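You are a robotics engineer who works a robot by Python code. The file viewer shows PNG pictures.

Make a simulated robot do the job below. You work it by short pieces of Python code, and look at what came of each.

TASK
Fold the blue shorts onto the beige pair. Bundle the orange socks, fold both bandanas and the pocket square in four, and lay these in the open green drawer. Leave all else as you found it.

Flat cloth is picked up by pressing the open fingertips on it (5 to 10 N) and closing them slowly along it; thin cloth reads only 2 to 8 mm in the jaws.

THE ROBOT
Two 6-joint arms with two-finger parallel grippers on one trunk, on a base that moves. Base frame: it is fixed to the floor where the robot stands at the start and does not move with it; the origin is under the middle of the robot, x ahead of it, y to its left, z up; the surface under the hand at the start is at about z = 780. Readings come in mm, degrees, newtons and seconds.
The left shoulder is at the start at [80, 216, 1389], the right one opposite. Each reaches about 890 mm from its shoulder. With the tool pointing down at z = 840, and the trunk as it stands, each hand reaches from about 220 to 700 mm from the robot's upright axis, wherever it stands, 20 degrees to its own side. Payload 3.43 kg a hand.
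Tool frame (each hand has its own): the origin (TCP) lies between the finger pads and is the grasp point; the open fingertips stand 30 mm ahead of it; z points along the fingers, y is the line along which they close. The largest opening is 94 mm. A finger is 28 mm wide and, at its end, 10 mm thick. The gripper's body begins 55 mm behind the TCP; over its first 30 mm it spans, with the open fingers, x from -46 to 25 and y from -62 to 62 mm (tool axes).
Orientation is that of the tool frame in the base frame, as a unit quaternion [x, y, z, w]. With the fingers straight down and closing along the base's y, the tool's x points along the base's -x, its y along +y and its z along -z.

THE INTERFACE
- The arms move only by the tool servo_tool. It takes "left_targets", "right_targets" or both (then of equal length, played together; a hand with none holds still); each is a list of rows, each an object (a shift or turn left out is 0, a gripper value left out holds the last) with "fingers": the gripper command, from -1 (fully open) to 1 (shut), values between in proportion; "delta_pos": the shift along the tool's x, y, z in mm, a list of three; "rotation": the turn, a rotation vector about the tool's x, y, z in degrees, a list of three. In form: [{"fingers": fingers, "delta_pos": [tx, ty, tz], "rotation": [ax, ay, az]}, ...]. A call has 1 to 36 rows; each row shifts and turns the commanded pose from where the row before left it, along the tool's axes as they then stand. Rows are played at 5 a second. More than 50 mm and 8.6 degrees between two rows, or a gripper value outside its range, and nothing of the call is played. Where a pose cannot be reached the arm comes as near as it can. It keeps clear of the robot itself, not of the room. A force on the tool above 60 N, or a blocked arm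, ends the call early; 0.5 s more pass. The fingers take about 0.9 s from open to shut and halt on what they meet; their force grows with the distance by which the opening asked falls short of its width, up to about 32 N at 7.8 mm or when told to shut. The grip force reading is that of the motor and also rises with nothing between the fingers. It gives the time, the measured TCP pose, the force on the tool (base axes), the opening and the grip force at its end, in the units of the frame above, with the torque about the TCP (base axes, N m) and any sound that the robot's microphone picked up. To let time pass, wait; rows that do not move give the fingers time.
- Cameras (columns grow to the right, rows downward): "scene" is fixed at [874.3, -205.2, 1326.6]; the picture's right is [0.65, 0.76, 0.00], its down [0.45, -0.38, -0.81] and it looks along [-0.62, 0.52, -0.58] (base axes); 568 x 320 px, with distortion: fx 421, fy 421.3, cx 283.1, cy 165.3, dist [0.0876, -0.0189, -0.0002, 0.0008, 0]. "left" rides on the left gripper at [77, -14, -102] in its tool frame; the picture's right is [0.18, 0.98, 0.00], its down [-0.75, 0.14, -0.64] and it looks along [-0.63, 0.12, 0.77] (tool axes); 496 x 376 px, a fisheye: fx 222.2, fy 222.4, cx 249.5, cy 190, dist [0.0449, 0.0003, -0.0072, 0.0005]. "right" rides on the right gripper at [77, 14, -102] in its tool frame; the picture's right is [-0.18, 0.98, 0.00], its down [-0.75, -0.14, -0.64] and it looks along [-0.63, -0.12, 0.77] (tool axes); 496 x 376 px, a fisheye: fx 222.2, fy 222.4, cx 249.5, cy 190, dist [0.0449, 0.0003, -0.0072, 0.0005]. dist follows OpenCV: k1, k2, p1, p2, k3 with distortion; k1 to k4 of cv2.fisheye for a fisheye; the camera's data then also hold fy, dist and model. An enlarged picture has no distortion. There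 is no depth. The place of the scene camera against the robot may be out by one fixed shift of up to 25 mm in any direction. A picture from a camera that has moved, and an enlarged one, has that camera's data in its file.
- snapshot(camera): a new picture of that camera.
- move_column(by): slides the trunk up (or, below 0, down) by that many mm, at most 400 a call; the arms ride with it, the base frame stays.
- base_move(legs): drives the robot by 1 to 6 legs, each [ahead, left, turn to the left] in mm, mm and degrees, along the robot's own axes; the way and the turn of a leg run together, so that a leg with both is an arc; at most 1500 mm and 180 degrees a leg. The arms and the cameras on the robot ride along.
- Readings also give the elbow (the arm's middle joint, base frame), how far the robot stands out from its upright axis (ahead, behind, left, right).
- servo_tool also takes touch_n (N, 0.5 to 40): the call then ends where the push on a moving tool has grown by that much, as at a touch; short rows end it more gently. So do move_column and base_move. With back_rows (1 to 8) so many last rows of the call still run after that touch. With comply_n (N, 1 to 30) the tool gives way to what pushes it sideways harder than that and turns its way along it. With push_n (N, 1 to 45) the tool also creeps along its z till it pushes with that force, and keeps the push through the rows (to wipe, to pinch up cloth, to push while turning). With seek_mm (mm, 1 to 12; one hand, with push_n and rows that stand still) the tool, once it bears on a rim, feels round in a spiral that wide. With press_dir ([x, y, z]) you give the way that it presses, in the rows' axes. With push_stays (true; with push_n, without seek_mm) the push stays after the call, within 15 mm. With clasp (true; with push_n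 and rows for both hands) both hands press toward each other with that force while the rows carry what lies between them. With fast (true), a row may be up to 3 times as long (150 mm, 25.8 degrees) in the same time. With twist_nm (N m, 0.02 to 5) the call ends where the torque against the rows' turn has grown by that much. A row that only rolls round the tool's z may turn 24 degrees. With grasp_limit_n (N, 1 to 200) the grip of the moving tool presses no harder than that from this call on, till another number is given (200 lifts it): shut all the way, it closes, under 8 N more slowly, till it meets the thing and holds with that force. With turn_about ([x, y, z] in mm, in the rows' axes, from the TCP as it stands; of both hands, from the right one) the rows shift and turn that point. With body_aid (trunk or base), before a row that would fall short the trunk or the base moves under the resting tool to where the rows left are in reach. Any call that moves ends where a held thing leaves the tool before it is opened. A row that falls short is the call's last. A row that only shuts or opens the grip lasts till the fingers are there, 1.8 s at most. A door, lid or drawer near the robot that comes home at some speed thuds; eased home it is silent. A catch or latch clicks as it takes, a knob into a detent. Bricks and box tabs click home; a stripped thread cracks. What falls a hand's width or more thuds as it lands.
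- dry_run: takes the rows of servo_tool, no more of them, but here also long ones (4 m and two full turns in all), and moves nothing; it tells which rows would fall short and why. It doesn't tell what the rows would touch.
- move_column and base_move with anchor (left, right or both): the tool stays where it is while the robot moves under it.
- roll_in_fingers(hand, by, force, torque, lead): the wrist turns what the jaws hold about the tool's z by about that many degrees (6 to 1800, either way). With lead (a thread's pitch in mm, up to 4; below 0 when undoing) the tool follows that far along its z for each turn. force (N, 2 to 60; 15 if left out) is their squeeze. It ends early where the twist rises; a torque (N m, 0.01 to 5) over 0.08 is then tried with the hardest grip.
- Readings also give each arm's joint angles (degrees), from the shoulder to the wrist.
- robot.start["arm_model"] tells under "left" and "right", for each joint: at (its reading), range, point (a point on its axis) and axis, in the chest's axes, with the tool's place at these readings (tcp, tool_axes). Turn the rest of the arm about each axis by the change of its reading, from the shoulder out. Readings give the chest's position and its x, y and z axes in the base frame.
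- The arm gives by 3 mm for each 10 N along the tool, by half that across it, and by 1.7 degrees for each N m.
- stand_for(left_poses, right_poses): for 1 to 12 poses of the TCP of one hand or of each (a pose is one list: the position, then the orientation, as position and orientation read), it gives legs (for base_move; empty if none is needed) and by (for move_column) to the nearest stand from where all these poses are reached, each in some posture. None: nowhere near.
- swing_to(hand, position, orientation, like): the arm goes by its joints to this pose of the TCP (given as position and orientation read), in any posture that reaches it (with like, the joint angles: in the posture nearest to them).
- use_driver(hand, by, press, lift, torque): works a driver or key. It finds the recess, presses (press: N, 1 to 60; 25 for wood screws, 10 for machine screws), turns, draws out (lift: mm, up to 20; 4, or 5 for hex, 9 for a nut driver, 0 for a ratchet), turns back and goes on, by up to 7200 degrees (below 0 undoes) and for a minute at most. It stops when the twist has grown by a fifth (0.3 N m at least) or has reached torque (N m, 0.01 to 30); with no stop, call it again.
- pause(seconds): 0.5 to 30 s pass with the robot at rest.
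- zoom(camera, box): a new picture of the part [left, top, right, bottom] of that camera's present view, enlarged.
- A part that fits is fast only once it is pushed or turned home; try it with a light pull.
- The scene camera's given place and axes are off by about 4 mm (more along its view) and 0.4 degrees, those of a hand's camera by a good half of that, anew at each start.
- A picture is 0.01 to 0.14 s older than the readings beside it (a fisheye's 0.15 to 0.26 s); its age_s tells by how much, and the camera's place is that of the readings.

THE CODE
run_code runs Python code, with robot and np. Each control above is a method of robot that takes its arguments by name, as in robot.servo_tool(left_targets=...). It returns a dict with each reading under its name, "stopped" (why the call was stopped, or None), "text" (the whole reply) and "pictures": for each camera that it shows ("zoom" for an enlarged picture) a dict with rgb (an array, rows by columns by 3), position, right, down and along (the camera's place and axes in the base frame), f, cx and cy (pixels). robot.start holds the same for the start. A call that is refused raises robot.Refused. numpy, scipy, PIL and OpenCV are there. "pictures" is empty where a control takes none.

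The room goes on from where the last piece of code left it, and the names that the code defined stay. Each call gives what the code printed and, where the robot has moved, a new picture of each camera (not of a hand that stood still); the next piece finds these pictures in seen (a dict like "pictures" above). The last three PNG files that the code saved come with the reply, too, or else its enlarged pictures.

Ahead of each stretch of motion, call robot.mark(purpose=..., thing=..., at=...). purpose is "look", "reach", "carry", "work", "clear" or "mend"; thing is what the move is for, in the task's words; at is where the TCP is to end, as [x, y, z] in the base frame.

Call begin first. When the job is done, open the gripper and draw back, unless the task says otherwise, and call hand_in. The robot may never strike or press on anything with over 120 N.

Request:
begin()

```text
The code runs in /workdir/runs/start0.
t: 0.0
left_position: [328.1, 406.6, 893.4]
left_orientation: [-0.001, 1.0, 0.0, 0.0]
left_ft_force: [0.0, 0.0, 0.0]
left_torque: [0.0, 0.0, 0.0]
left_finger_gap: 94.0
left_grasp_force: 0.1
left_joint angles: [37.6, -5.6, 0.0, 115.6, 0.0, -110.0, -37.5]
left_elbow: [81.0, 217.0, 1025.0]
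right_position: [459.7, -23.6, 893.2]
right_orientation: [0.0, 1.0, 0.0, 0.0]
right_ft_force: [0.0, 0.0, 0.0]
right_torque: [0.0, 0.0, 0.0]
right_finger_gap: 94.0
right_grasp_force: 0.0
right_joint angles: [-26.8, 11.9, 0.0, 95.0, 0.0, -106.9, 26.8]
right_elbow: [179.0, -166.0, 1042.0]
trunk travel left (down, up): [-720.0, 120.0]
robot x, y, heading: [0.2, 0.3, 0.1]
stands out: [510.0, 330.0, 470.0, 310.0]
chest position: [0.2, 0.1, 1388.7]
chest axes: [[1.0, 0.0, -0.0002], [0.0, 1.0, -0.0001], [0.0002, 0.0001, 1.0]]
at 0 s; pictures: scene, right, left
```

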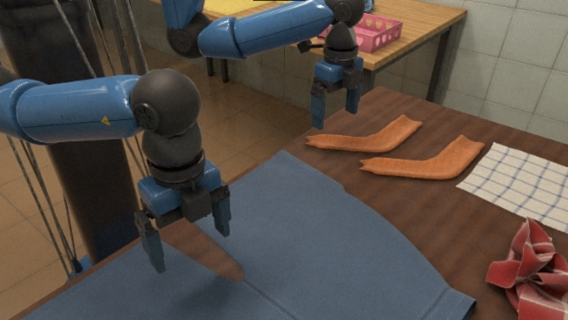

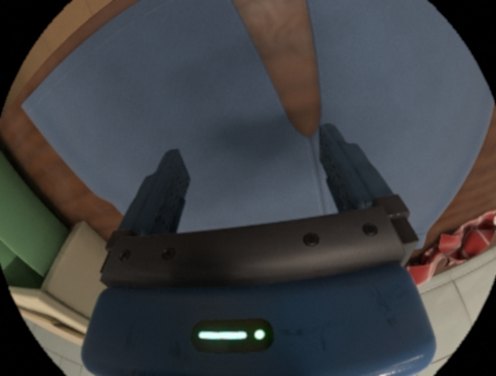

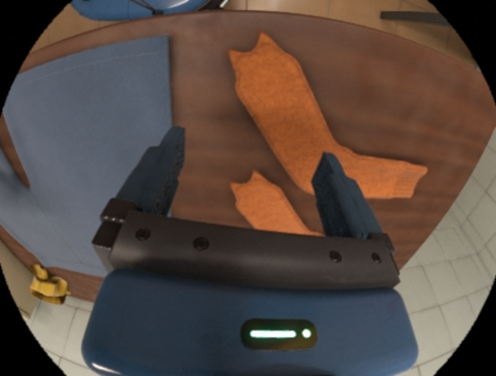

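```python
import json
s=robot.start
for k,v in s.items():
    if k not in('pictures','text'): print(k, v)
for c,p in s['pictures'].items():
    print(c,{k:(v if k!='rgb' else v.shape) for k,v in p.items()})
from PIL import Image
for c in ['scene','left','right']:
    im=Image.fromarray(s['pictures'][c]['rgb']); im=im.resize((im.width*3,im.height*3),Image.LANCZOS); im.save(f'{c}.png')
```

```text
stopped None
t 0.0
left_position [328.1, 406.6, 893.4]
left_orientation [-0.001, 1.0, 0.0, 0.0]
left_ft_force [0.0, 0.0, 0.0]
left_torque [0.0, 0.0, 0.0]
left_finger_gap 94.0
left_grasp_force 0.1
left_joint angles [37.6, -5.6, 0.0, 115.6, 0.0, -110.0, -37.5]
left_elbow [81.0, 217.0, 1025.0]
right_position [459.7, -23.6, 893.2]
right_orientation [0.0, 1.0, 0.0, 0.0]
right_ft_force [0.0, 0.0, 0.0]
right_torque [0.0, 0.0, 0.0]
right_finger_gap 94.0
right_grasp_force 0.0
right_joint angles [-26.8, 11.9, 0.0, 95.0, 0.0, -106.9, 26.8]
right_elbow [179.0, -166.0, 1042.0]
trunk travel left (down, up) [-720.0, 120.0]
robot x, y, heading [0.2, 0.3, 0.1]
stands out [510.0, 330.0, 470.0, 310.0]
chest position [0.2, 0.1, 1388.7]
chest axes [[1.0, 0.0, -0.0002], [0.0, 1.0, -0.0001], [0.0002, 0.0001, 1.0]]
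arm_model {'left': {'at': [37.61, -5.55, 0.0, 115.6, 0.01, -109.99, -37.46], 'range': [[-107.0, 107.0], [-66.0, 124.0], [0.0, 0.0], [2.0, 147.0], [-164.0, 164.0], [-115.0, 115.0], [-172.0, 172.0]], 'point': [[79.8, 215.5, 102.1], [79.8, 215.5, 0.2], [71.5, 209.1, -108.0], [81.2, 216.6, -364.1], [166.9, 282.6, -364.0], [327.6, 406.4, -289.9], [327.7, 406.5, -359.9]], 'axis': [[-0.0002, -0.0001, 1.0], [0.6102, -0.7922, 0.0], [0.0, 0.0, 0.0], [0.6102, -0.7922, 0.0], [-0.7442, -0.5732, -0.3429], [0.6102, -0.7923, 0.0003], [-0.0011, -0.0005, 1.0]], 'slides': [False, False, False, False, False, False, False], 'tcp': [327.8, 406.5, -494.9], 'tool_axes': [[-1.0, -0.0025, -0.0011], [-0.0025, 1.0, 0.0005], [0.0011, 0.0005, -1.0]]}, 'right': {'at': [-26.81, 11.87, 0.0, 94.98, 0.03, -106.87, 26.82], 'range': [[-107.0, 107.0], [-66.0, 124.0], [0.0, 0.0], [2.0, 147.0], [-164.0, 164.0], [-115.0, 115.0], [-172.0, 172.0]], 'point': [[79.8, -215.7, 102.1], [79.8, -215.7, 0.2], [99.7, -205.6, -106.2], [178.7, -165.7, -346.9], [275.0, -117.0, -352.8], [459.5, -23.8, -290.2], [459.5, -23.8, -360.2]], 'axis': [[0.0002, 0.0001, -1.0], [0.4511, -0.8925, 0.0], [0.0, 0.0, 0.0], [0.4511, -0.8925, 0.0], [0.8541, 0.4317, 0.2899], [0.4512, -0.8924, -0.0004], [-0.0005, 0.0002, -1.0]], 'slides': [False, False, False, False, False, False, False], 'tcp': [459.4, -23.7, -495.2], 'tool_axes': [[-1.0, -0.0001, 0.0005], [-0.0001, 1.0, 0.0002], [-0.0005, 0.0002, -1.0]]}}
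scene {'position': array([ 874.3, -205.2, 1326.6]), 'right': array([0.6458, 0.7635, 0.    ]), 'down': array([ 0.4462, -0.3775, -0.8114]), 'along': array([-0.6195,  0.524 , -0.5844]), 'f': 421.0, 'cx': 283.1, 'cy': 165.3, 'fy': 421.3, 'dist': array([ 0.0876, -0.0189, -0.0002,  0.0008,  0.    ]), 'model': 'radial', 'age_s': 0.113, 'rgb': (320, 568, 3)}
right {'position': array([382.6,  -8.7, 995.4]), 'right': array([1.842e-01, 9.829e-01, 2.000e-04]), 'down': array([ 0.7542, -0.1414,  0.6412]), 'along': array([ 0.6303, -0.1179, -0.7673]), 'f': 222.2, 'cx': 249.5, 'cy': 190.0, 'fy': 222.4, 'dist': array([ 0.0449,  0.0003, -0.0072,  0.0005]), 'model': 'fisheye', 'age_s': 0.236, 'rgb': (376, 496, 3)}
left {'position': array([250.4, 391.5, 995.2]), 'right': array([-1.865e-01,  9.824e-01,  5.000e-04]), 'down': array([0.7529, 0.1425, 0.6424]), 'along': array([ 0.6311,  0.1201, -0.7664]), 'f': 222.2, 'cx': 249.5, 'cy': 190.0, 'fy': 222.4, 'dist': array([ 0.0449,  0.0003, -0.0072,  0.0005]), 'model': 'fisheye', 'age_s': 0.234, 'rgb': (376, 496, 3)}
at 0 s; pictures: scene.png, left.png, right.png
```

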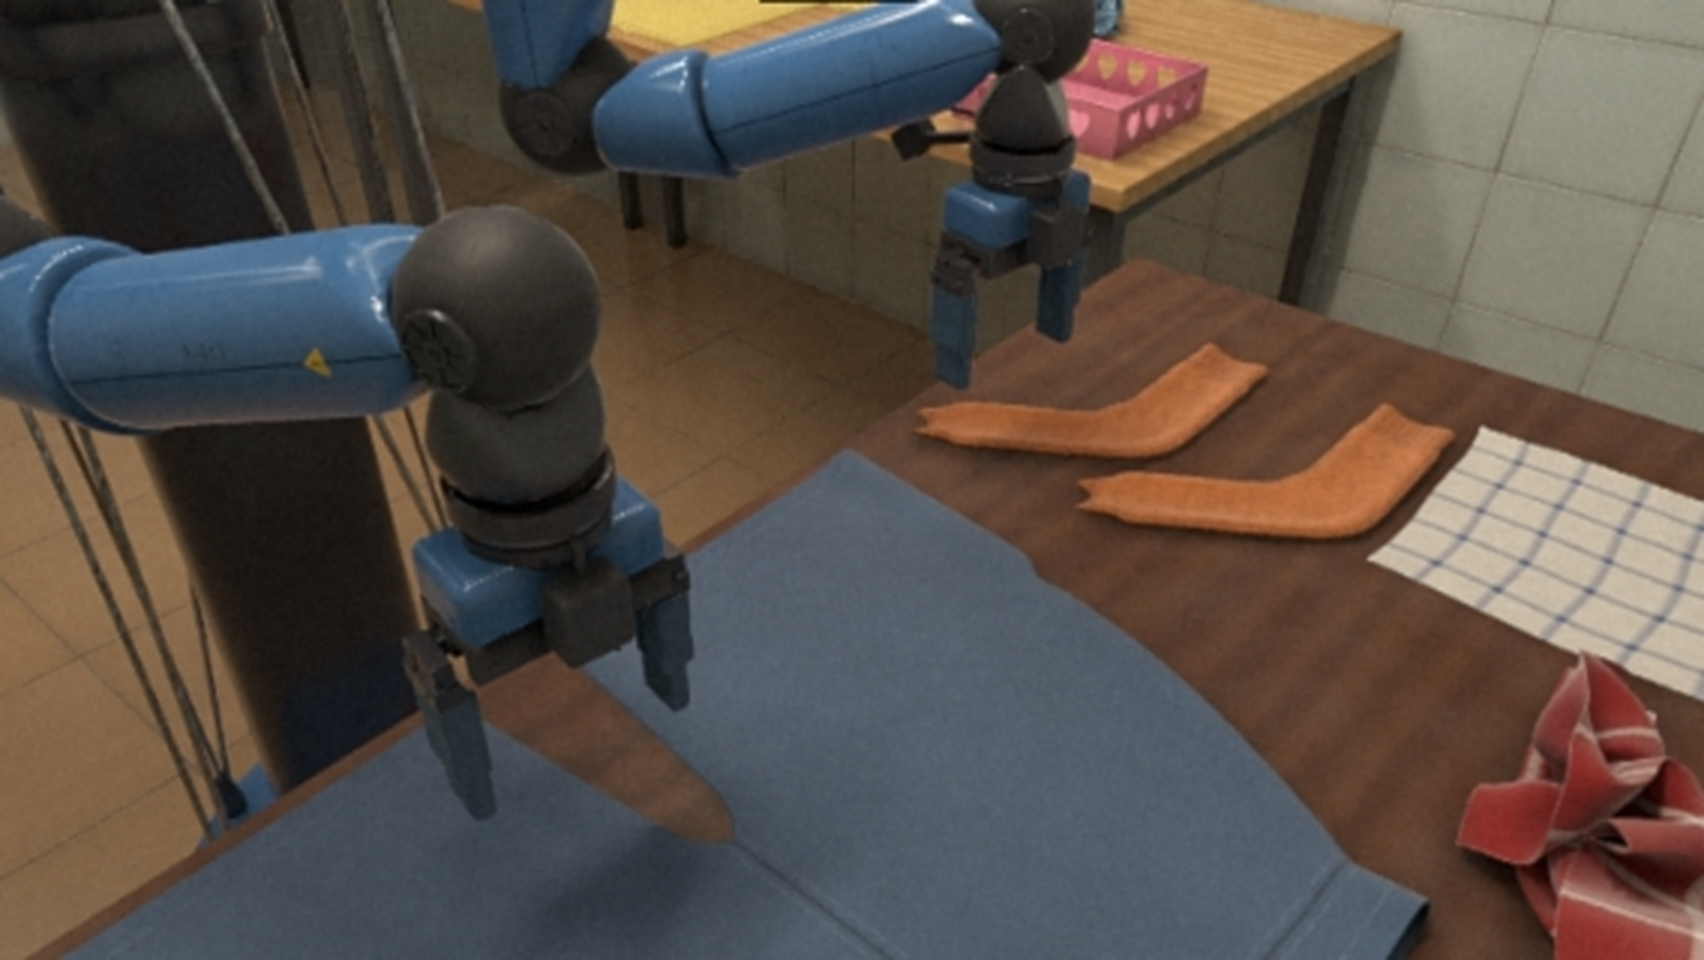

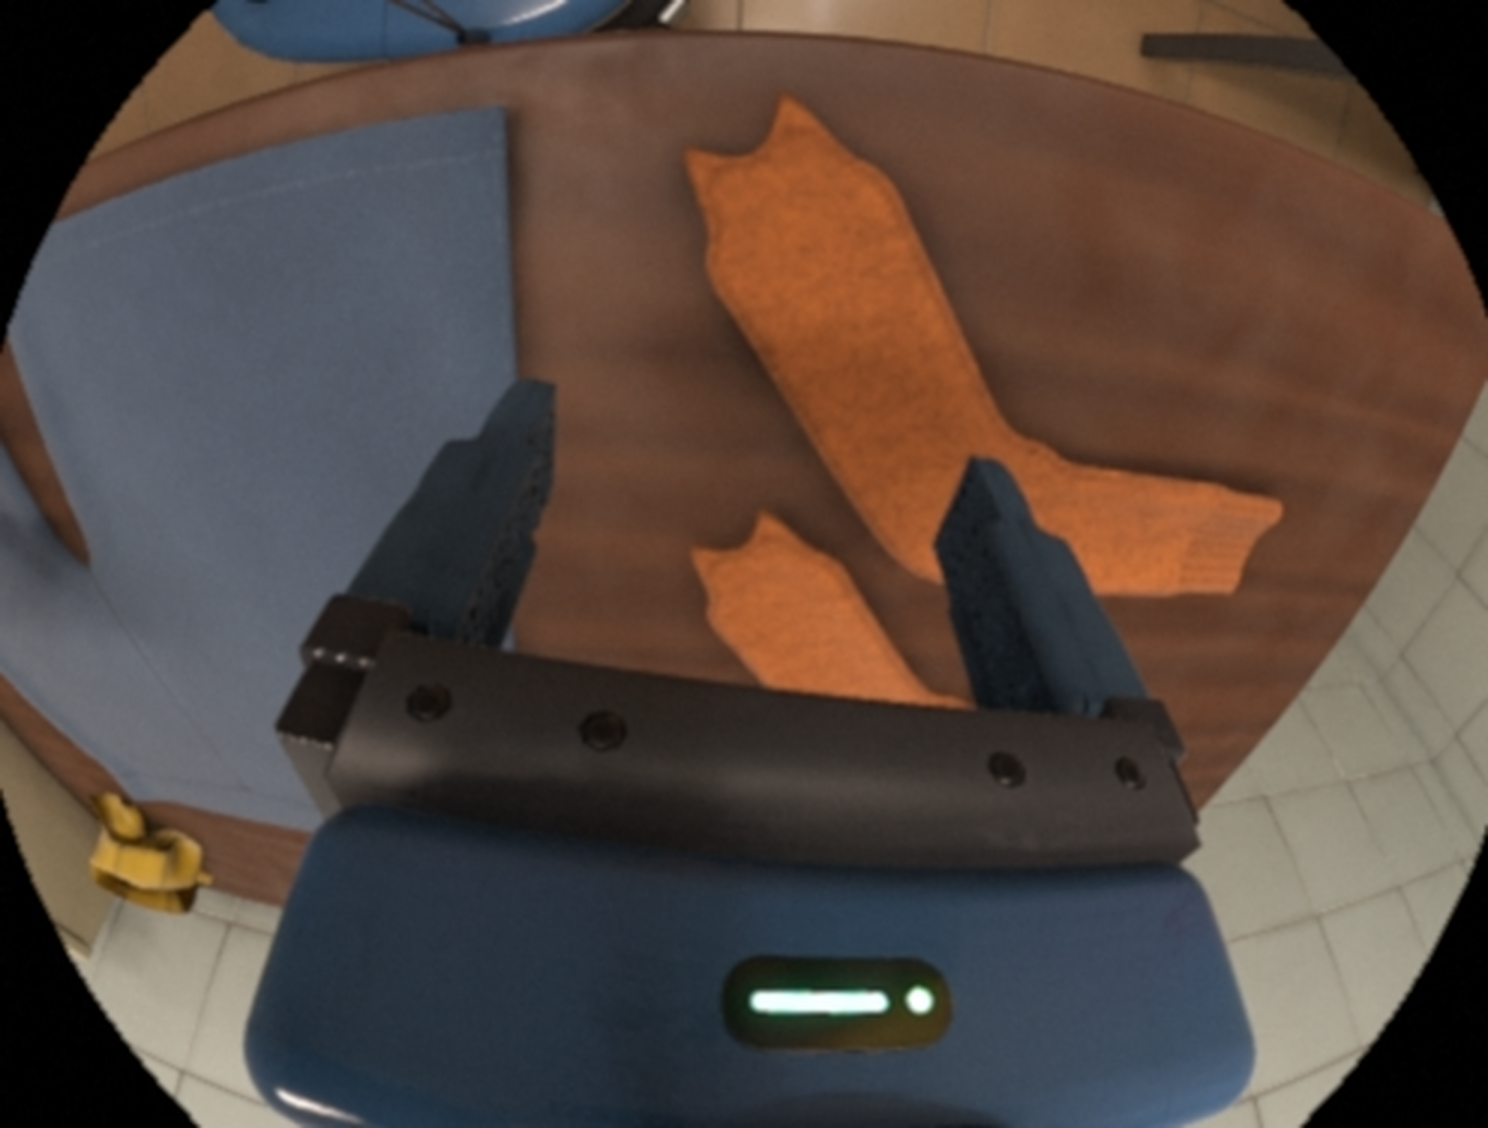

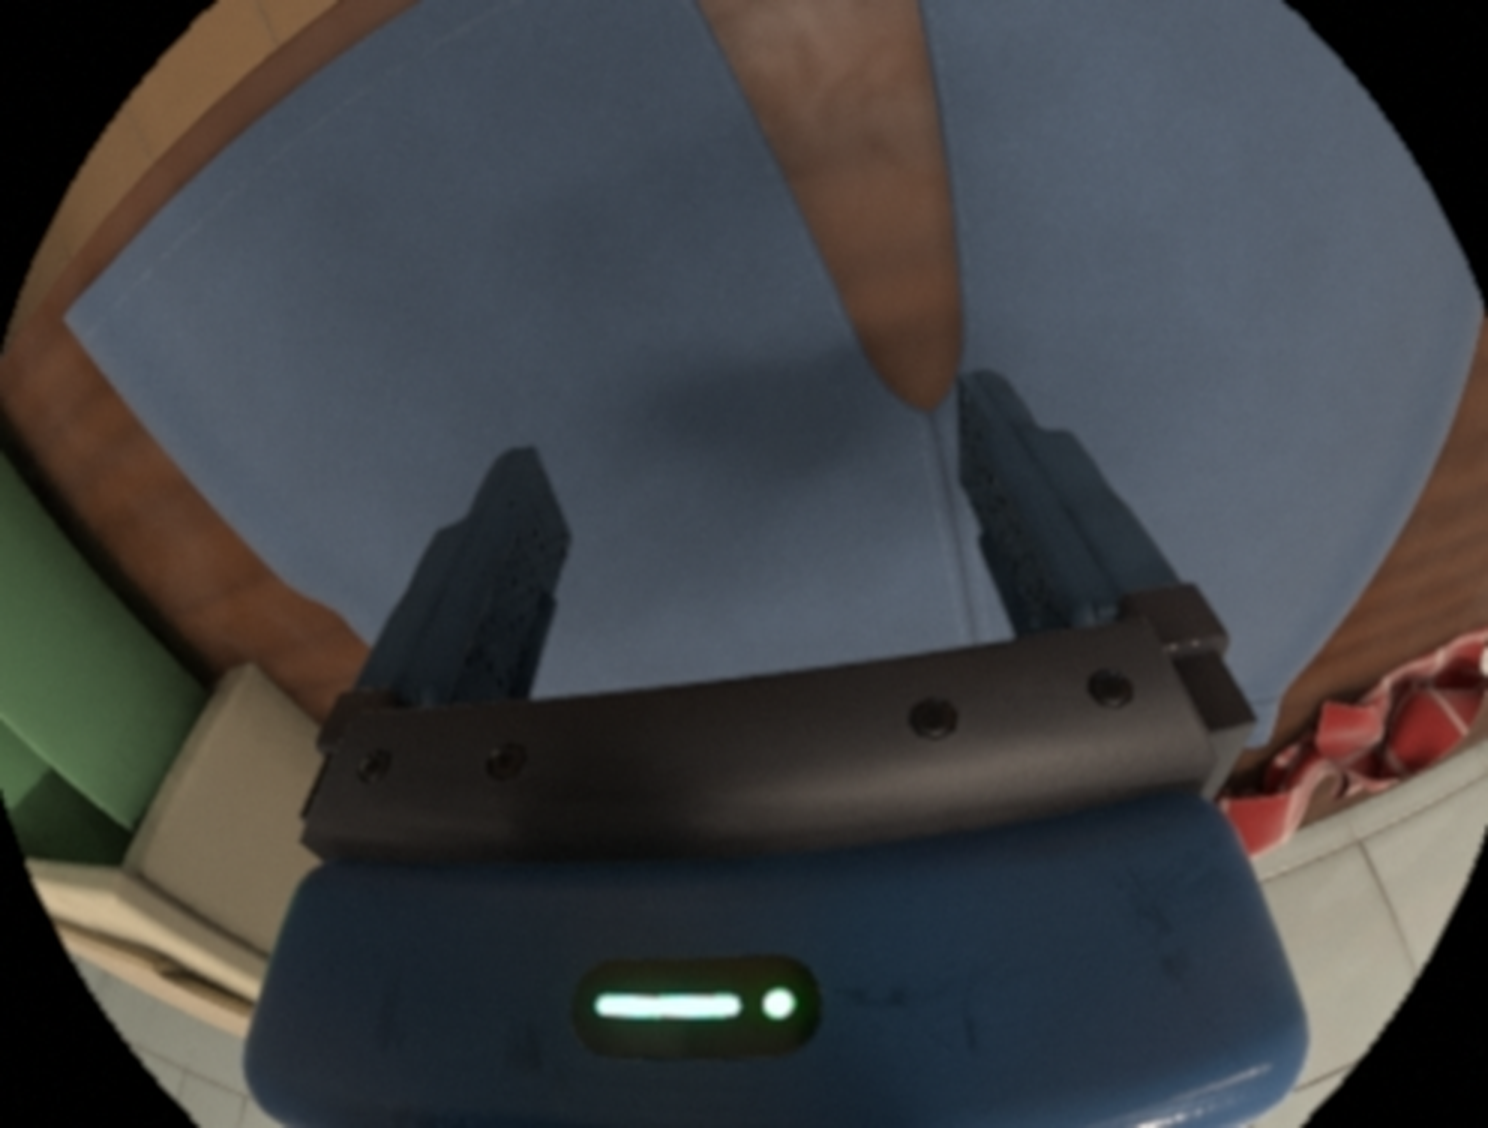

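```python
import cv2
from PIL import Image, ImageDraw
from scipy.spatial.transform import Rotation as Rot, Slerp
def proj(p,P):
    P=np.atleast_2d(np.asarray(P,float)); d=P-p['position']
    x=d@p['right']; y=d@p['down']; z=d@p['along']
    f=p['f']; fy=p.get('fy',f); m=p.get('model')
    if m=='fisheye':
        r=np.hypot(x,y)+1e-12; th=np.arctan2(r,z); k=p['dist']
        td=th*(1+k[0]*th**2+k[1]*th**4+k[2]*th**6+k[3]*th**8)
        u=p['cx']+f*td*x/r; v=p['cy']+fy*td*y/r; ok=th<1.25
    else:
        zz=np.where(z>1,z,1); a=x/zz;b=y/zz; r2=a*a+b*b
        if m=='radial':
            k1,k2,p1,p2,k3=p['dist']; g=1+k1*r2+k2*r2**2+k3*r2**3
            a,b=a*g+2*p1*a*b+p2*(r2+2*a*a), b*g+p1*(r2+2*b*b)+2*p2*a*b
        u=p['cx']+f*a; v=p['cy']+fy*b; ok=(z>1)&(r2<1.5 if m=='radial' else True)
    return np.c_[u,v],ok
def ray(p,u,v):
    f=p['f']; fy=p.get('fy',f); m=p.get('model')
    a=(u-p['cx'])/f; b=(v-p['cy'])/fy
    if m=='fisheye':
        td=np.hypot(a,b)+1e-12; th=td;k=p['dist']
        for _ in range(30): th=td/(1+k[0]*th**2+k[1]*th**4+k[2]*th**6+k[3]*th**8)
        d=np.array([np.sin(th)*a/td,np.sin(th)*b/td,np.cos(th)])
    elif m=='radial':
        q=cv2.undistortPoints(np.array([[[u,v]]],float),np.array([[f,0,p['cx']],[0,fy,p['cy']],[0,0,1]]),np.array(p['dist']))[0,0]
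        d=np.array([q[0],q[1],1])
    else: d=np.array([a,b,1])
    w=d[0]*p['right']+d[1]*p['down']+d[2]*p['along']
    return w/np.linalg.norm(w)
def onz(p,u,v,z=780):
    w=ray(p,u,v); t=(z-p['position'][2])/w[2]; return p['position']+t*w
def tri(*obs):
    A=np.zeros((3,3));b=np.zeros(3)
    for p,u,v in obs:
        w=ray(p,u,v);M=np.eye(3)-np.outer(w,w);A+=M;b+=M@p['position']
    X=np.linalg.solve(A,b)
    res=[np.linalg.norm(np.cross(X-p['position'],ray(p,u,v))) for p,u,v in obs]
    return X.round(1),np.round(res,1)
def ortho(p,xr=(150,1100),yr=(-800,900),z=780,s=1.0,grid=100,name=None,pts=None):
    # image: up=+x, left=+y ; s px per mm
    H=int((xr[1]-xr[0])*s);W=int((yr[1]-yr[0])*s)
    X=xr[1]-(np.arange(H)+.5)/s;Y=yr[1]-(np.arange(W)+.5)/s
    XX,YY=np.meshgrid(X,Y,indexing='ij')
    uv,ok=proj(p,np.c_[XX.ravel(),YY.ravel(),np.full(XX.size,z)])
    uv[~ok]=-100
    im=cv2.remap(p['rgb'],uv[:,0].reshape(H,W).astype('f4'),uv[:,1].reshape(H,W).astype('f4'),cv2.INTER_CUBIC)
    im=Image.fromarray(im)
    if grid:
        d=ImageDraw.Draw(im,'RGBA')
        for x in range(int(np.ceil(xr[0]/grid)*grid),int(xr[1])+1,grid):
            r=(xr[1]-x)*s; d.line([(0,r),(W,r)],fill=(255,255,255,70)); d.text((2,r+1),str(x),fill=(255,255,0,255))
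        for y in range(int(np.ceil(yr[0]/grid)*grid),int(yr[1])+1,grid):
            c=(yr[1]-y)*s; d.line([(c,0),(c,H)],fill=(255,255,255,70)); d.text((c+2,2),str(y),fill=(0,255,255,255))
        if pts is not None:
            for q in pts:
                c=(yr[1]-q[1])*s;r=(xr[1]-q[0])*s; d.ellipse([c-3,r-3,c+3,r+3],outline=(255,0,255,255))
    if name: im.save(name)
    return im
def big(p,name,k=3,rot=False):
    im=Image.fromarray(p['rgb']); im=im.resize((int(im.width*k),int(im.height*k)),Image.LANCZOS)
    if rot: im=im.rotate(180)
    im.save(name)
P0=robot.start['pictures']
for c in ['scene','left','right']: ortho(P0[c],xr=(100,1100),yr=(-700,900),name=f'o_{c}.png')
```

```text
at 0 s; pictures: o_scene.png, o_left.png, o_right.png
```

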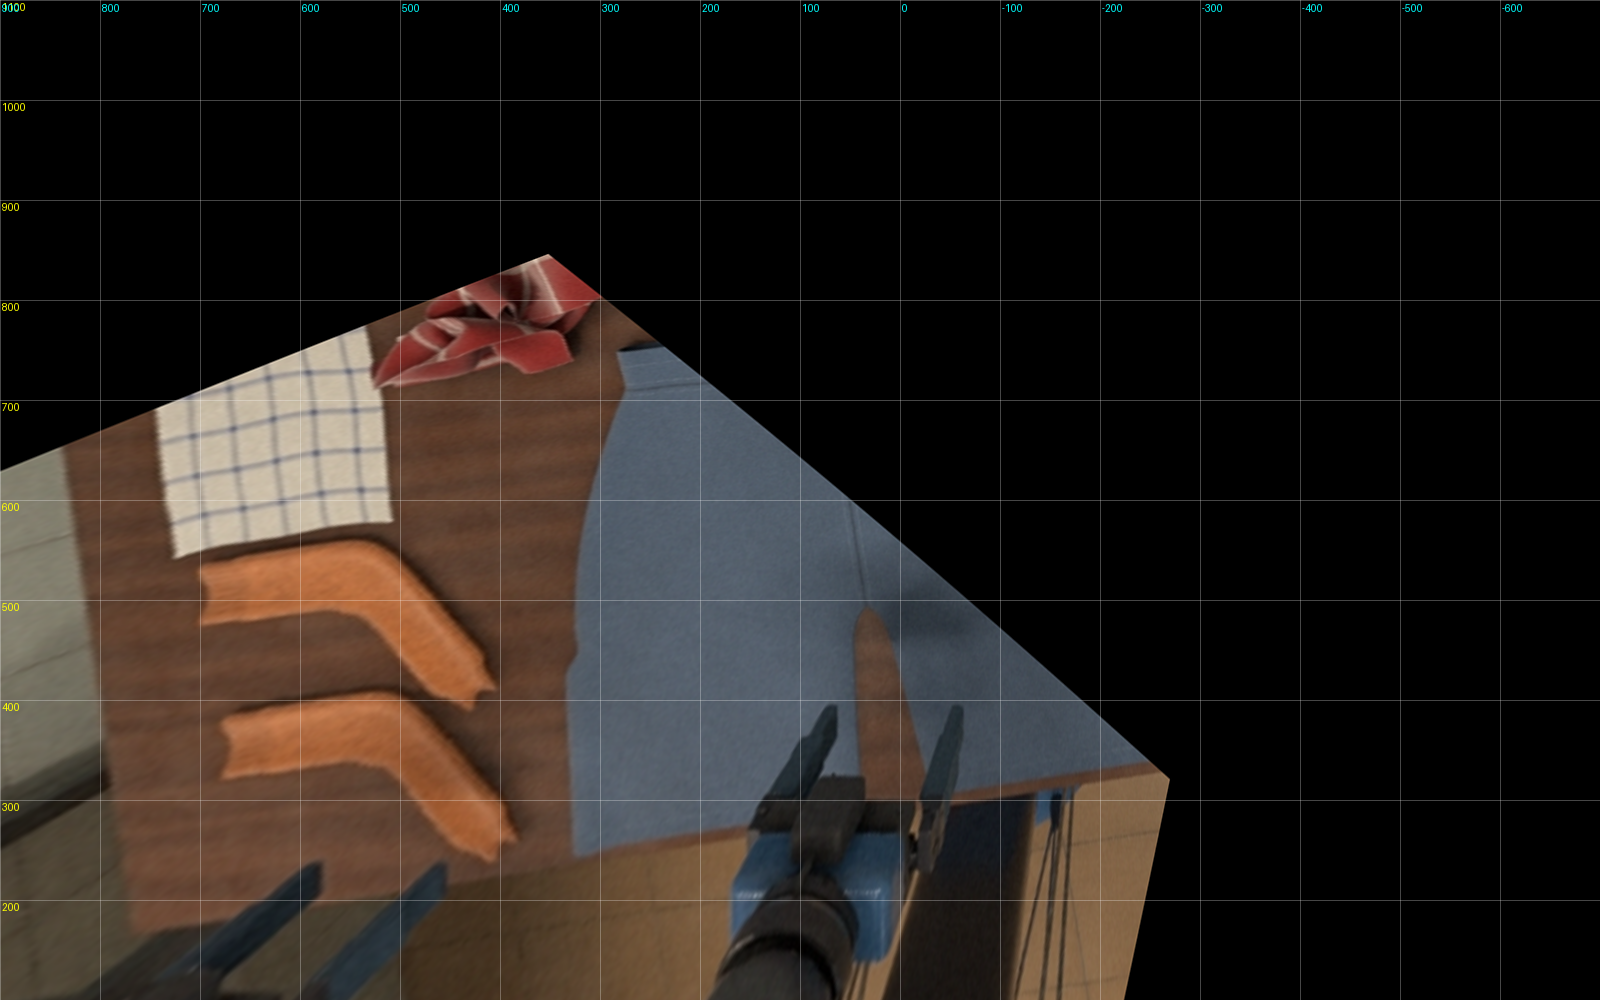

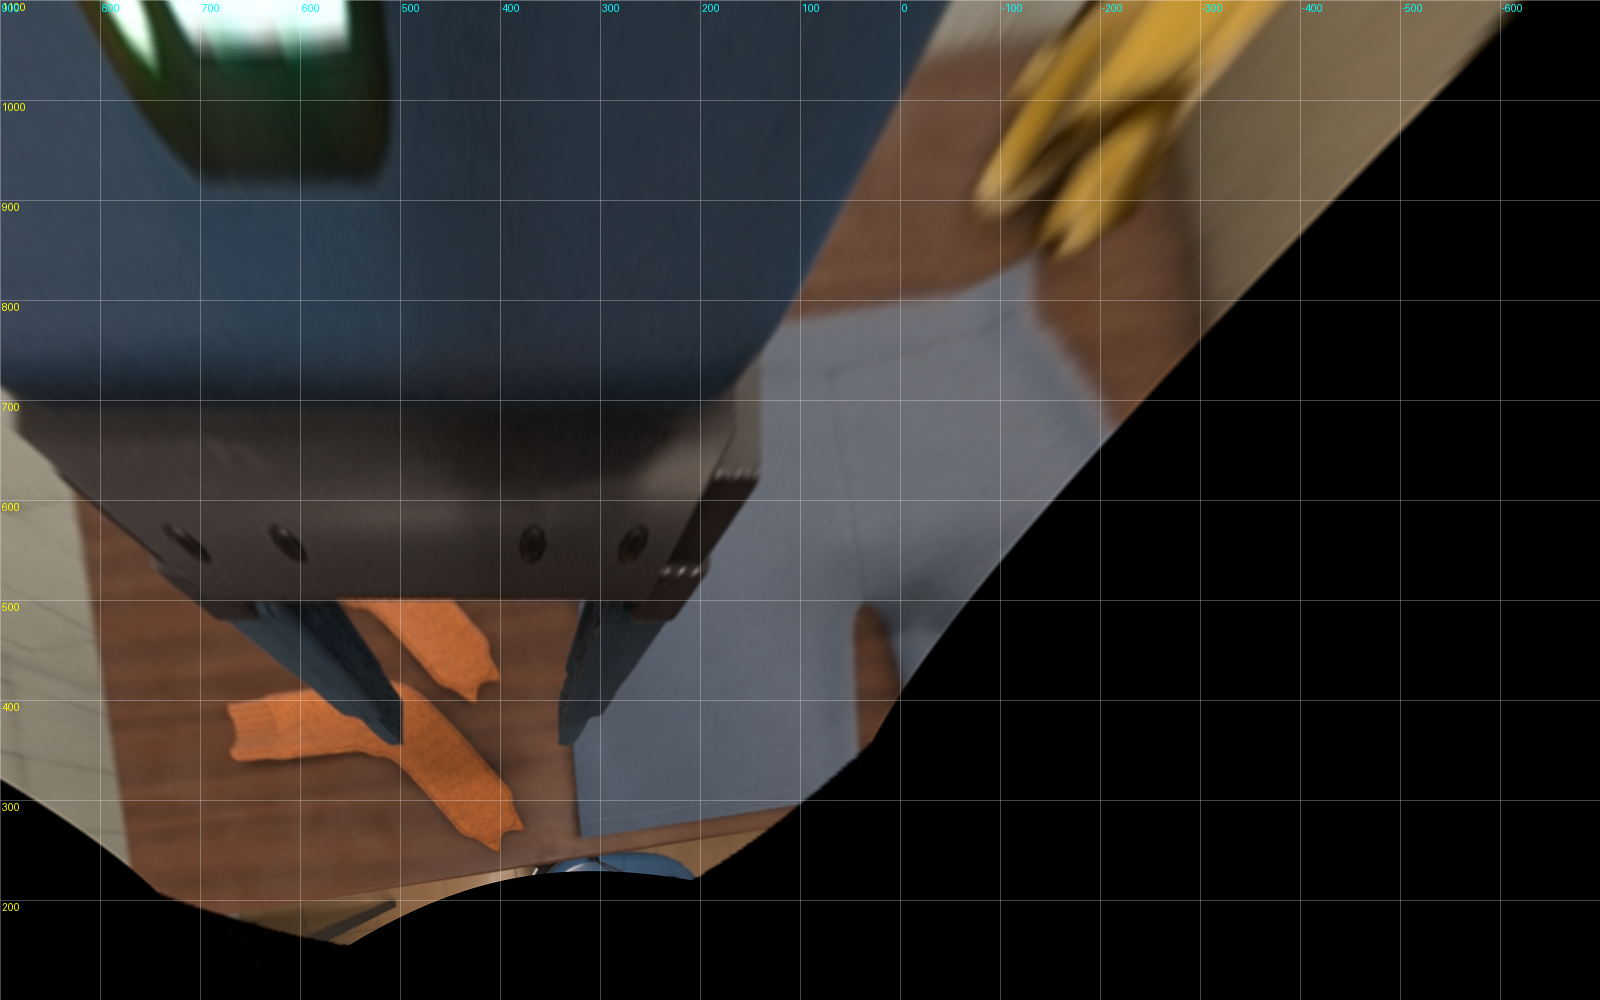

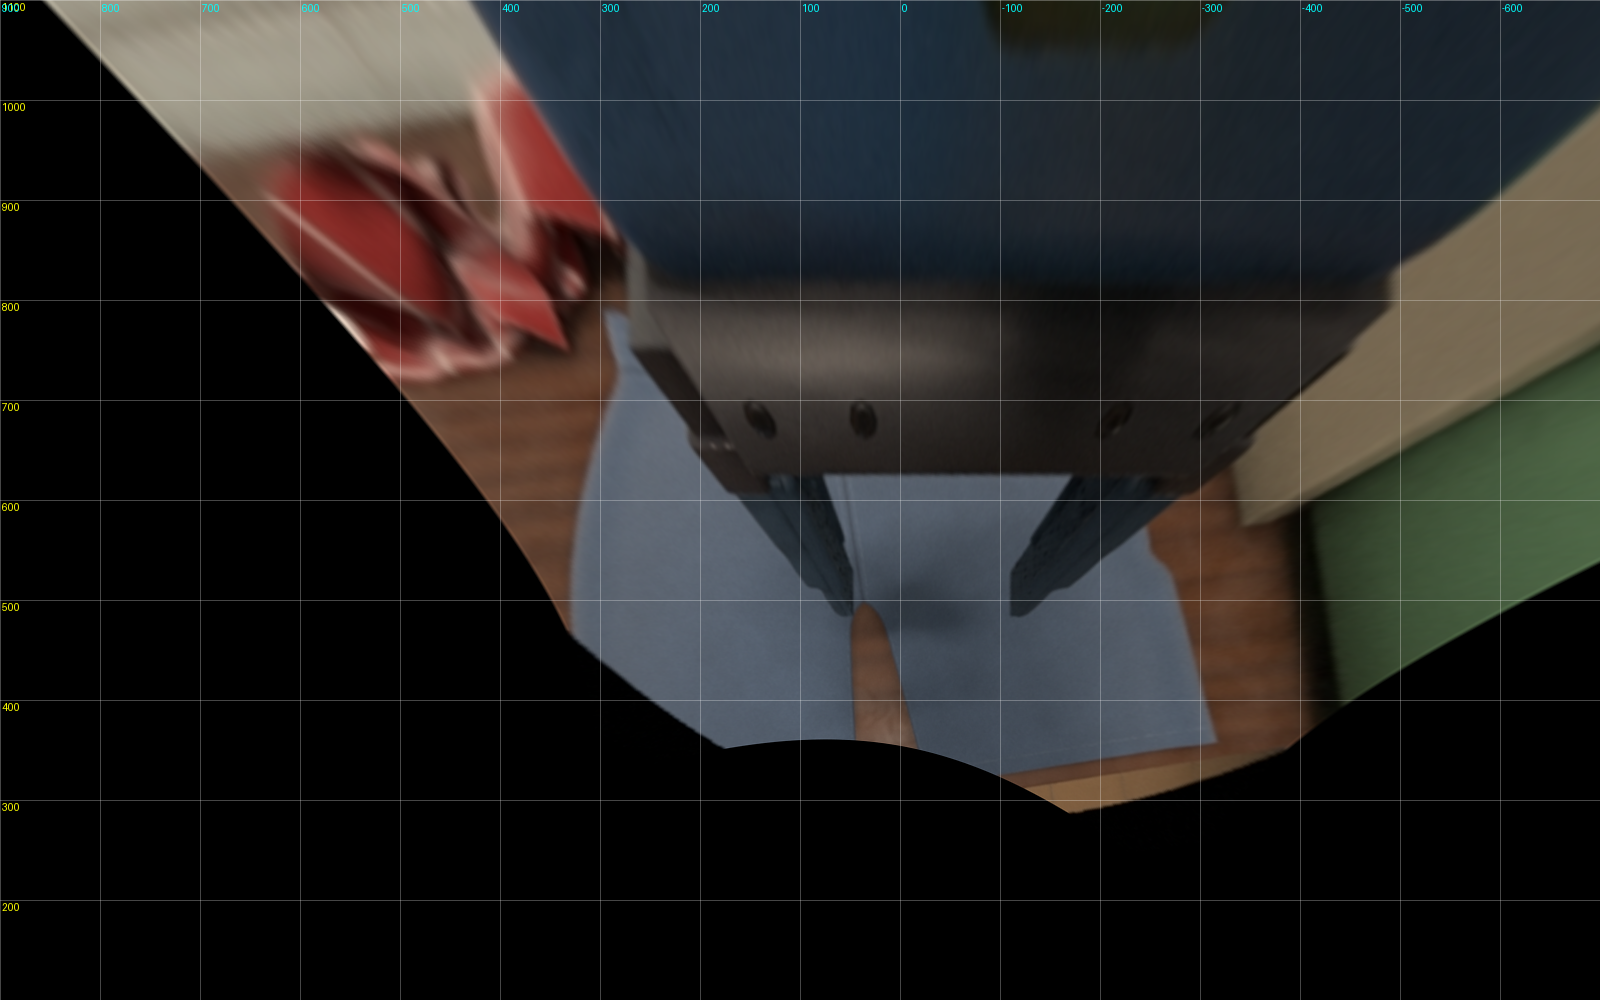

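```python
z1=robot.zoom(camera='right',box=[0,200,160,376]); big(z1['pictures']['zoom'],'z1.png',1.5,True)
print({k:(v if k!='rgb' else v.shape) for k,v in z1['pictures']['zoom'].items()})
z2=robot.zoom(camera='left',box=[0,220,130,340]); big(z2['pictures']['zoom'],'z2.png',1.5,True)
z3=robot.zoom(camera='scene',box=[180,0,470,110]); big(z3['pictures']['zoom'],'z3.png',1.5)
```

```text
{'position': array([382.6,  -8.7, 995.4]), 'right': array([1.842e-01, 9.829e-01, 2.000e-04]), 'down': array([ 0.7542, -0.1414,  0.6412]), 'along': array([ 0.6303, -0.1179, -0.7673]), 'f': 236.5, 'cx': 507.1, 'cy': -11.4, 'age_s': 0.236, 'rgb': (496, 496, 3)}
at 0 s; pictures: z1.png, z2.png, z3.png
```

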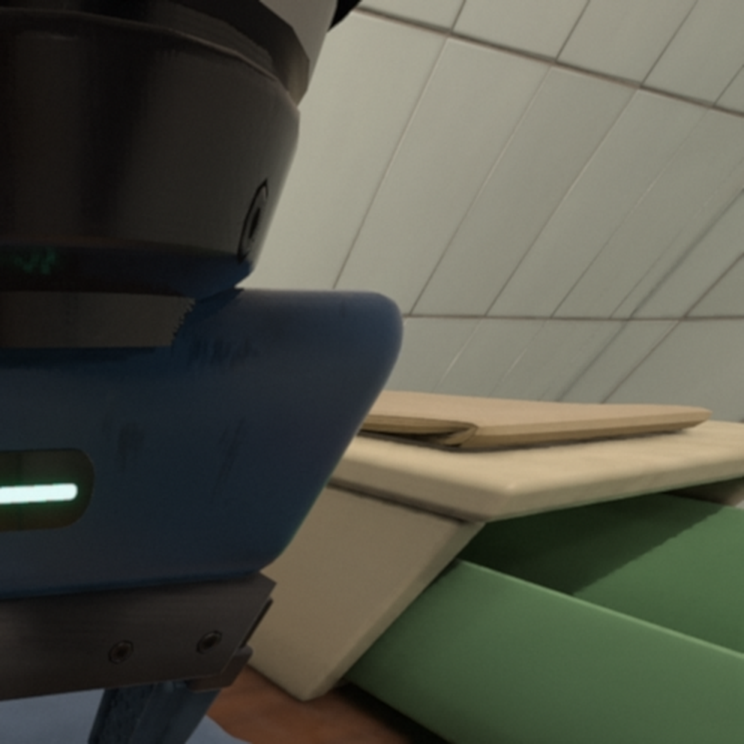

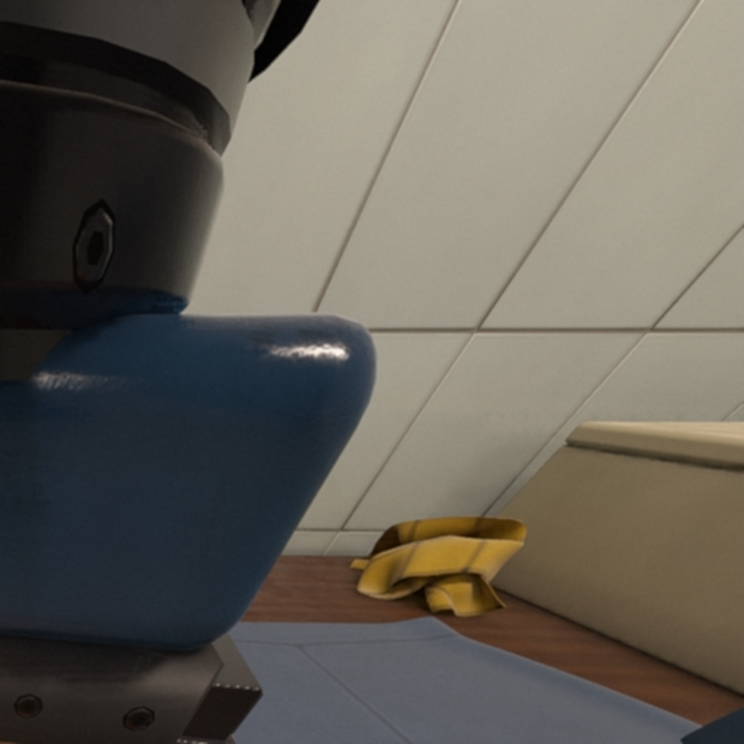

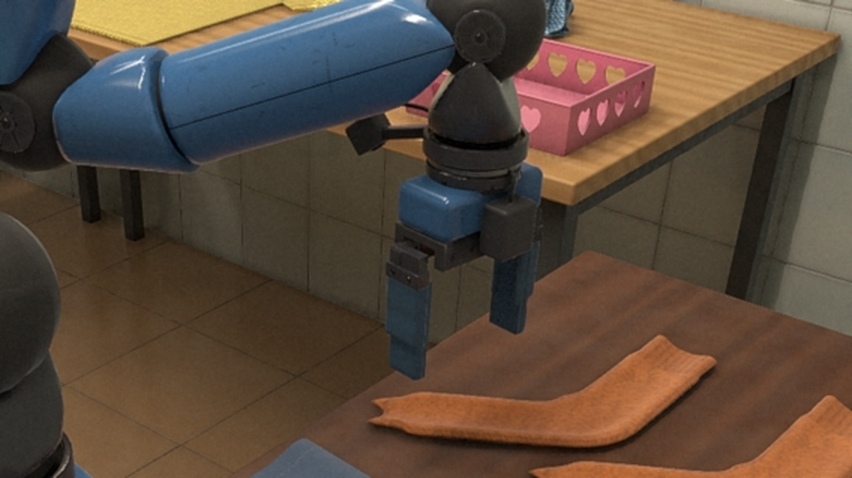

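```python
ST={'r':robot.start}
def cur(h):
    r=ST['r']; return np.array(r[h+'_position'],float),Rot.from_quat(r[h+'_orientation'])
RD=Rot.from_quat([0,1,0,0])
def ori(yaw=0,pitch=0,roll=0):
    # yaw about base z; pitch>0 tips fingers toward the hand's forward (-tool x); roll>0 tips fingers to the hand's left (+tool y)
    return Rot.from_euler('z',yaw,degrees=True)*Rot.from_euler('y',-pitch,degrees=True)*Rot.from_euler('x',roll,degrees=True)*RD
FING={'left':-1.0,'right':-1.0}
def gapcmd(g): return float(np.clip(1-2*g/94,-1,1))
def torows(h,poses,start=None):
    p,R=start if start else cur(h); rows=[]
    for q in poses:
        P,Q=np.asarray(q[0],float),q[1]
        row={'delta_pos':[float(x) for x in R.inv().apply(P-p)],'rotation':[float(x) for x in (R.inv()*Q).as_rotvec(degrees=True)]}
        if len(q)>2 and q[2] is not None: row['fingers']=float(q[2])
        rows.append(row); p,R=P,Q
    return rows
def brief(r):
    o=f"t={r.get('t')} stopped={r.get('stopped')}"
    for h in('left','right'):
        if h+'_position' in r:
            o+=f"\n {h}: p={r[h+'_position']} q={r[h+'_orientation']} F={r.get(h+'_ft_force')} gap={r.get(h+'_finger_gap')} gf={r.get(h+'_grasp_force')} j={r.get(h+'_joint angles')}"
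    o+=f"\n base={r.get('robot x, y, heading')} chest={r.get('chest position')}"
    known=('t:','left_','right_','trunk travel','robot x','stands out','chest ')
    ex=[l for l in r['text'].split('\n') if l.strip() and not l.startswith(known)]
    if ex: o+='\n '+' | '.join(ex)
    print(o)
def upd(r,q=False):
    n=dict(ST['r']); n.update(r); ST['r']=n
    if not q: brief(r)
    return r
def play(L=None,R=None,q=False,dry=False,**kw):
    rl=torows('left',L) if L else None; rr=torows('right',R) if R else None
    n=len(rl or rr); r=None
    for i in range(0,n,36):
        a={}
        if rl: a['left_targets']=rl[i:i+36]
        if rr: a['right_targets']=rr[i:i+36]
        if dry:
            r=robot.dry_run(**a); print(r['text']); return r
        r=upd(robot.servo_tool(**a,**kw),q=q or i+36<n)
        if r['stopped']:
            if q or i+36<n: brief(r)
            break
    return r
def dense(wps,m=60,smooth=True):
    # wps: list of (p,R[,f]); returns function s in [0,len-1] -> pose, corner-rounded by pchip
    from scipy.interpolate import PchipInterpolator
    P=np.array([w[0] for w in wps],float); t=np.arange(len(wps))
    fp=PchipInterpolator(t,P,axis=0) if (smooth and len(wps)>2) else (lambda s: np.stack([np.interp(s,t,P[:,k]) for k in range(3)],-1))
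    sl=Slerp(t,Rot.concatenate([w[1] for w in wps]))
    return fp,sl
def plan(L=None,R=None,v=40,w=7.5,smooth=True,ease=True,fromcur=True):
    # L,R: waypoint lists (equal length if both). v mm/row, w deg/row
    W={}
    for h,x in(('left',L),('right',R)):
        if x: W[h]=([cur(h)+(None,)] if fromcur else [])+[tuple(a)+(None,)*(3-len(a)) for a in x]
    n=len(next(iter(W.values())))-1
    s=np.linspace(0,n,n*80+1); cost=np.zeros(len(s)-1); F={}
    for h,x in W.items():
        fp,sl=dense(x,smooth=smooth); F[h]=(fp,sl)
        dp=np.linalg.norm(np.diff(fp(s),axis=0),axis=1)/v; Rs=sl(s); dr=np.degrees((Rs[:-1].inv()*Rs[1:]).magnitude())/w
        cost=np.maximum(cost,np.maximum(dp,dr))
    c=np.r_[0,np.cumsum(cost+1e-9)]; T=c[-1]
    if ease and T>2.5:
        N=int(np.ceil(T+1)); st=np.ones(N); st[0]=st[-1]=0.5
    else:
        N=max(1,int(np.ceil(T-1e-6))); st=np.ones(N)
    cs=np.cumsum(st)/st.sum()*T; ss=np.clip(np.interp(cs,c,s),0,n); out={}
    for h,x in W.items():
        fp,sl=F[h]; o=[]
        for a in ss:
            k=min(int(np.ceil(a-1e-6)),n); f=None
            for j in range(1,k+1):
                if x[j][2] is not None: f=x[j][2]
            o.append((fp(a),sl(a),f))
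        out[h]=o
    return out.get('left'),out.get('right')
def go(L=None,R=None,v=40,w=7.5,smooth=True,ease=True,**kw):
    l,r=plan(L,R,v,w,smooth,ease); return play(l,r,**kw)
# arm model
AM=robot.start['arm_model']
def fk(h,q):
    m=AM[h]; Rm=np.eye(3); tm=np.zeros(3); pts=[]
    for i in range(7):
        ax=np.array(m['axis'][i]); pt=np.array(m['point'][i]); pts.append(Rm@pt+tm)
        if np.linalg.norm(ax)<.5: continue
        Ri=Rot.from_rotvec(ax/np.linalg.norm(ax)*np.radians(q[i]-m['at'][i])).as_matrix()
        tm=Rm@(pt-Ri@pt)+tm; Rm=Rm@Ri
    return Rm@np.array(m['tcp'])+tm, Rm@np.array(m['tool_axes']).T, np.array(pts)
from scipy.optimize import least_squares
def ik(h,p,R,base=None,cz=None,q0=None):
    r=ST['r']; b=base if base is not None else r['robot x, y, heading']; cz=cz or r['chest position'][2]
    Rb=Rot.from_euler('z',b[2],degrees=True); o=np.array([b[0],b[1],cz])
    pl=Rb.inv().apply(np.asarray(p,float)-o); Rl=(Rb.inv()*R).as_matrix()
    idx=[0,1,3,4,5,6]; rg=np.array(AM[h]['range'])[idx]
    q0=np.array(q0 if q0 is not None else r[h+'_joint angles'],float)
    def full(x): q=np.zeros(7);q[idx]=x;return q
    def res(x):
        a,B,_=fk(h,full(x)); return np.r_[a-pl,200*Rot.from_matrix(B@Rl.T).as_rotvec()]
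    so=least_squares(res,np.clip(q0[idx],rg[:,0]+.1,rg[:,1]-.1),bounds=(rg[:,0],rg[:,1]),xtol=1e-5,ftol=1e-5,max_nfev=40)
    q=full(so.x); pts=Rb.apply(fk(h,q)[2])+o
    return q.round(0),round(float(np.linalg.norm(so.fun)),1),pts
for h,p,R in(('left',[380,330,1130],ori(0,25)),('right',[400,-300,1150],ori(0,25))):
    print(ik(h,p,R)[:2])
go(L=[([380,330,1130],ori(0,25))],R=[([400,-300,1150],ori(0,25))],dry=True)
```

```text
(array([  30.,   -1.,    0.,  147.,   17., -115.,  -18.]), 48.5)
(array([  22.,    2.,    0.,  147.,   13., -115.,  -12.]), 57.7)
left hand would fall short: row 4, 5, 6, 7, 8, 9, 10 (row 4: joint 5 at its end (1 is at the shoulder); short by 27.0 mm and 2.0 degrees; the last pose is in reach with the trunk moved by 100.0 mm; with body_aid the robot looks for a place from which the rows are in reach)
right hand would fall short: row 4, 5, 6, 7, 8, 9, 10, 11 (row 4: joint 5 at its end (1 is at the shoulder); short by 21.0 mm and 1.0 degrees; the last pose is in reach with the trunk moved by 100.0 mm; with body_aid the robot looks for a place from which the rows are in reach)
at 0 s; pictures: scene
```

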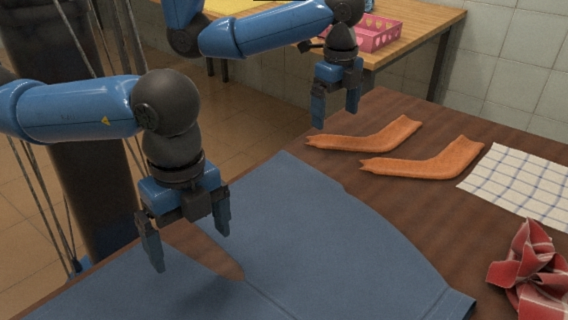

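```python
for cz in (1389,1505):
  for h,p,R in(('left',[470,330,1130],ori(0,20)),('left',[480,330,1170],ori(0,20)),('right',[470,-300,1150],ori(-15,20)),('right',[480,-300,1180],ori(-15,20)),('right',[480,-300,1200],ori(-15,25))):
    print(cz,h,p,ik(h,p,R,cz=cz)[:2])
```

```text
1389 left [470, 330, 1130] (array([  20.,   10.,    0.,  136.,    9., -115.,  -14.]), 47.7)
1389 left [480, 330, 1170] (array([  20.,   14.,    0.,  137.,   10., -115.,  -12.]), 66.0)
1389 right [470, -300, 1150] (array([  12.,   10.,    0.,  139.,   -2., -115.,    2.]), 57.3)
1389 right [480, -300, 1180] (array([  11.,   13.,    0.,  140.,   -2., -115.,    2.]), 71.0)
1389 right [480, -300, 1200] (array([  11.,   14.,    0.,  142.,   -2., -115.,    2.]), 66.2)
1505 left [470, 330, 1130] (array([  20.,    6.,    0.,  124.,    7., -111.,  -16.]), 0.0)
1505 left [480, 330, 1170] (array([  19.,   10.,    0.,  126.,    7., -115.,  -15.]), 7.4)
1505 right [470, -300, 1150] (array([  12.,    6.,    0.,  128.,   -1., -114.,    3.]), 0.0)
1505 right [480, -300, 1180] (array([  11.,    8.,    0.,  129.,   -1., -115.,    3.]), 11.9)
1505 right [480, -300, 1200] (array([  11.,    9.,    0.,  133.,   -2., -115.,    3.]), 7.4)
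at 0 s; pictures: none, as the robot has not moved
```

```python
robot.mark(purpose='look',thing='shorts, beige pair, cloths and drawer',at=[470,-300,1150])
upd(robot.move_column(by=115),q=True)
r=go(L=[([470,380,1140],ori(5,22))],R=[([470,-300,1160],ori(-10,22))])
P1=r['pictures']
for c in('left','right'): big(P1[c],f'{c}.png',2.5,True)
```

```text
t=4.4 stopped=None
 left: p=[470.5, 380.1, 1141.4] q=[-0.044, 0.98, 0.008, 0.191] F=[0.1, -1.4, -1.3] gap=94.0 gf=0.1 j=[26.7, 8.1, 0.0, 123.1, 8.6, -110.4, -17.1]
 right: p=[469.5, -299.9, 1160.4] q=[0.084, 0.978, -0.016, 0.192] F=[1.3, -0.4, 0.9] gap=94.0 gf=0.0 j=[12.9, 5.9, 0.0, 130.2, 1.3, -113.9, -2.3]
 base=[0.2, 0.3, 0.1] chest=[0.1, 0.4, 1503.7]
 left joints allow a turn about the tool's z of: [150.0, -190.0] | right joints allow a turn about the tool's z of: [170.0, -170.0]
Traceback (most recent call last):
  File "code6", line 6, in <module>
    for c in('left','right'): big(P1[c],f'{c}.png',2.5,True)
                                  ~~^^^
KeyError: 'left'
at 4 s; pictures: scene, right, left
```

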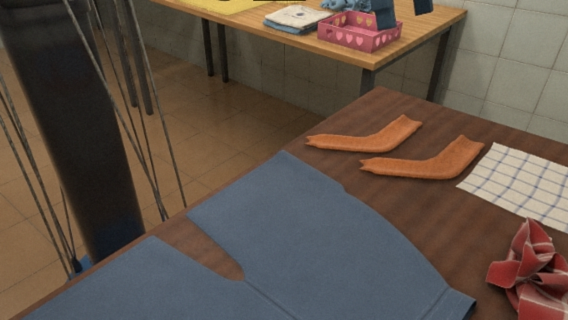

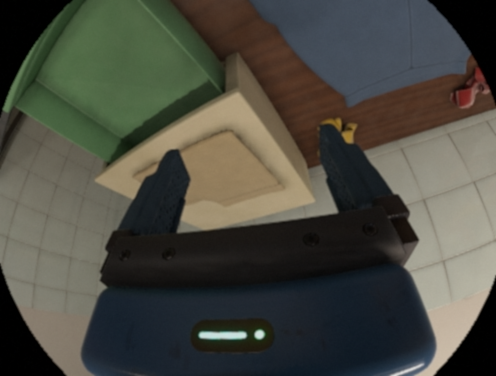

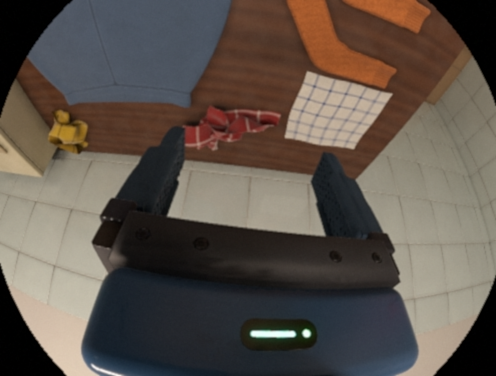

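```python
P1=dict(seen)
def zm(cam,box,name=None,k=2):
    z=robot.zoom(camera=cam,box=[int(b) for b in box])['pictures']['zoom']
    if name: big(z,name,k,cam!='scene')
    return z
zl=zm('left',[60,-0,440,200]); zr=zm('right',[20,0,400,260])
big(zr,'zr.png',2.5,True)
ortho(P1['left'],xr=(150,1150),yr=(-500,900),name='ol.png')
ortho(P1['right'],xr=(150,1150),yr=(-1000,400),name='or.png')
```

```text
at 4 s; pictures: zr.png, ol.png, or.png
```

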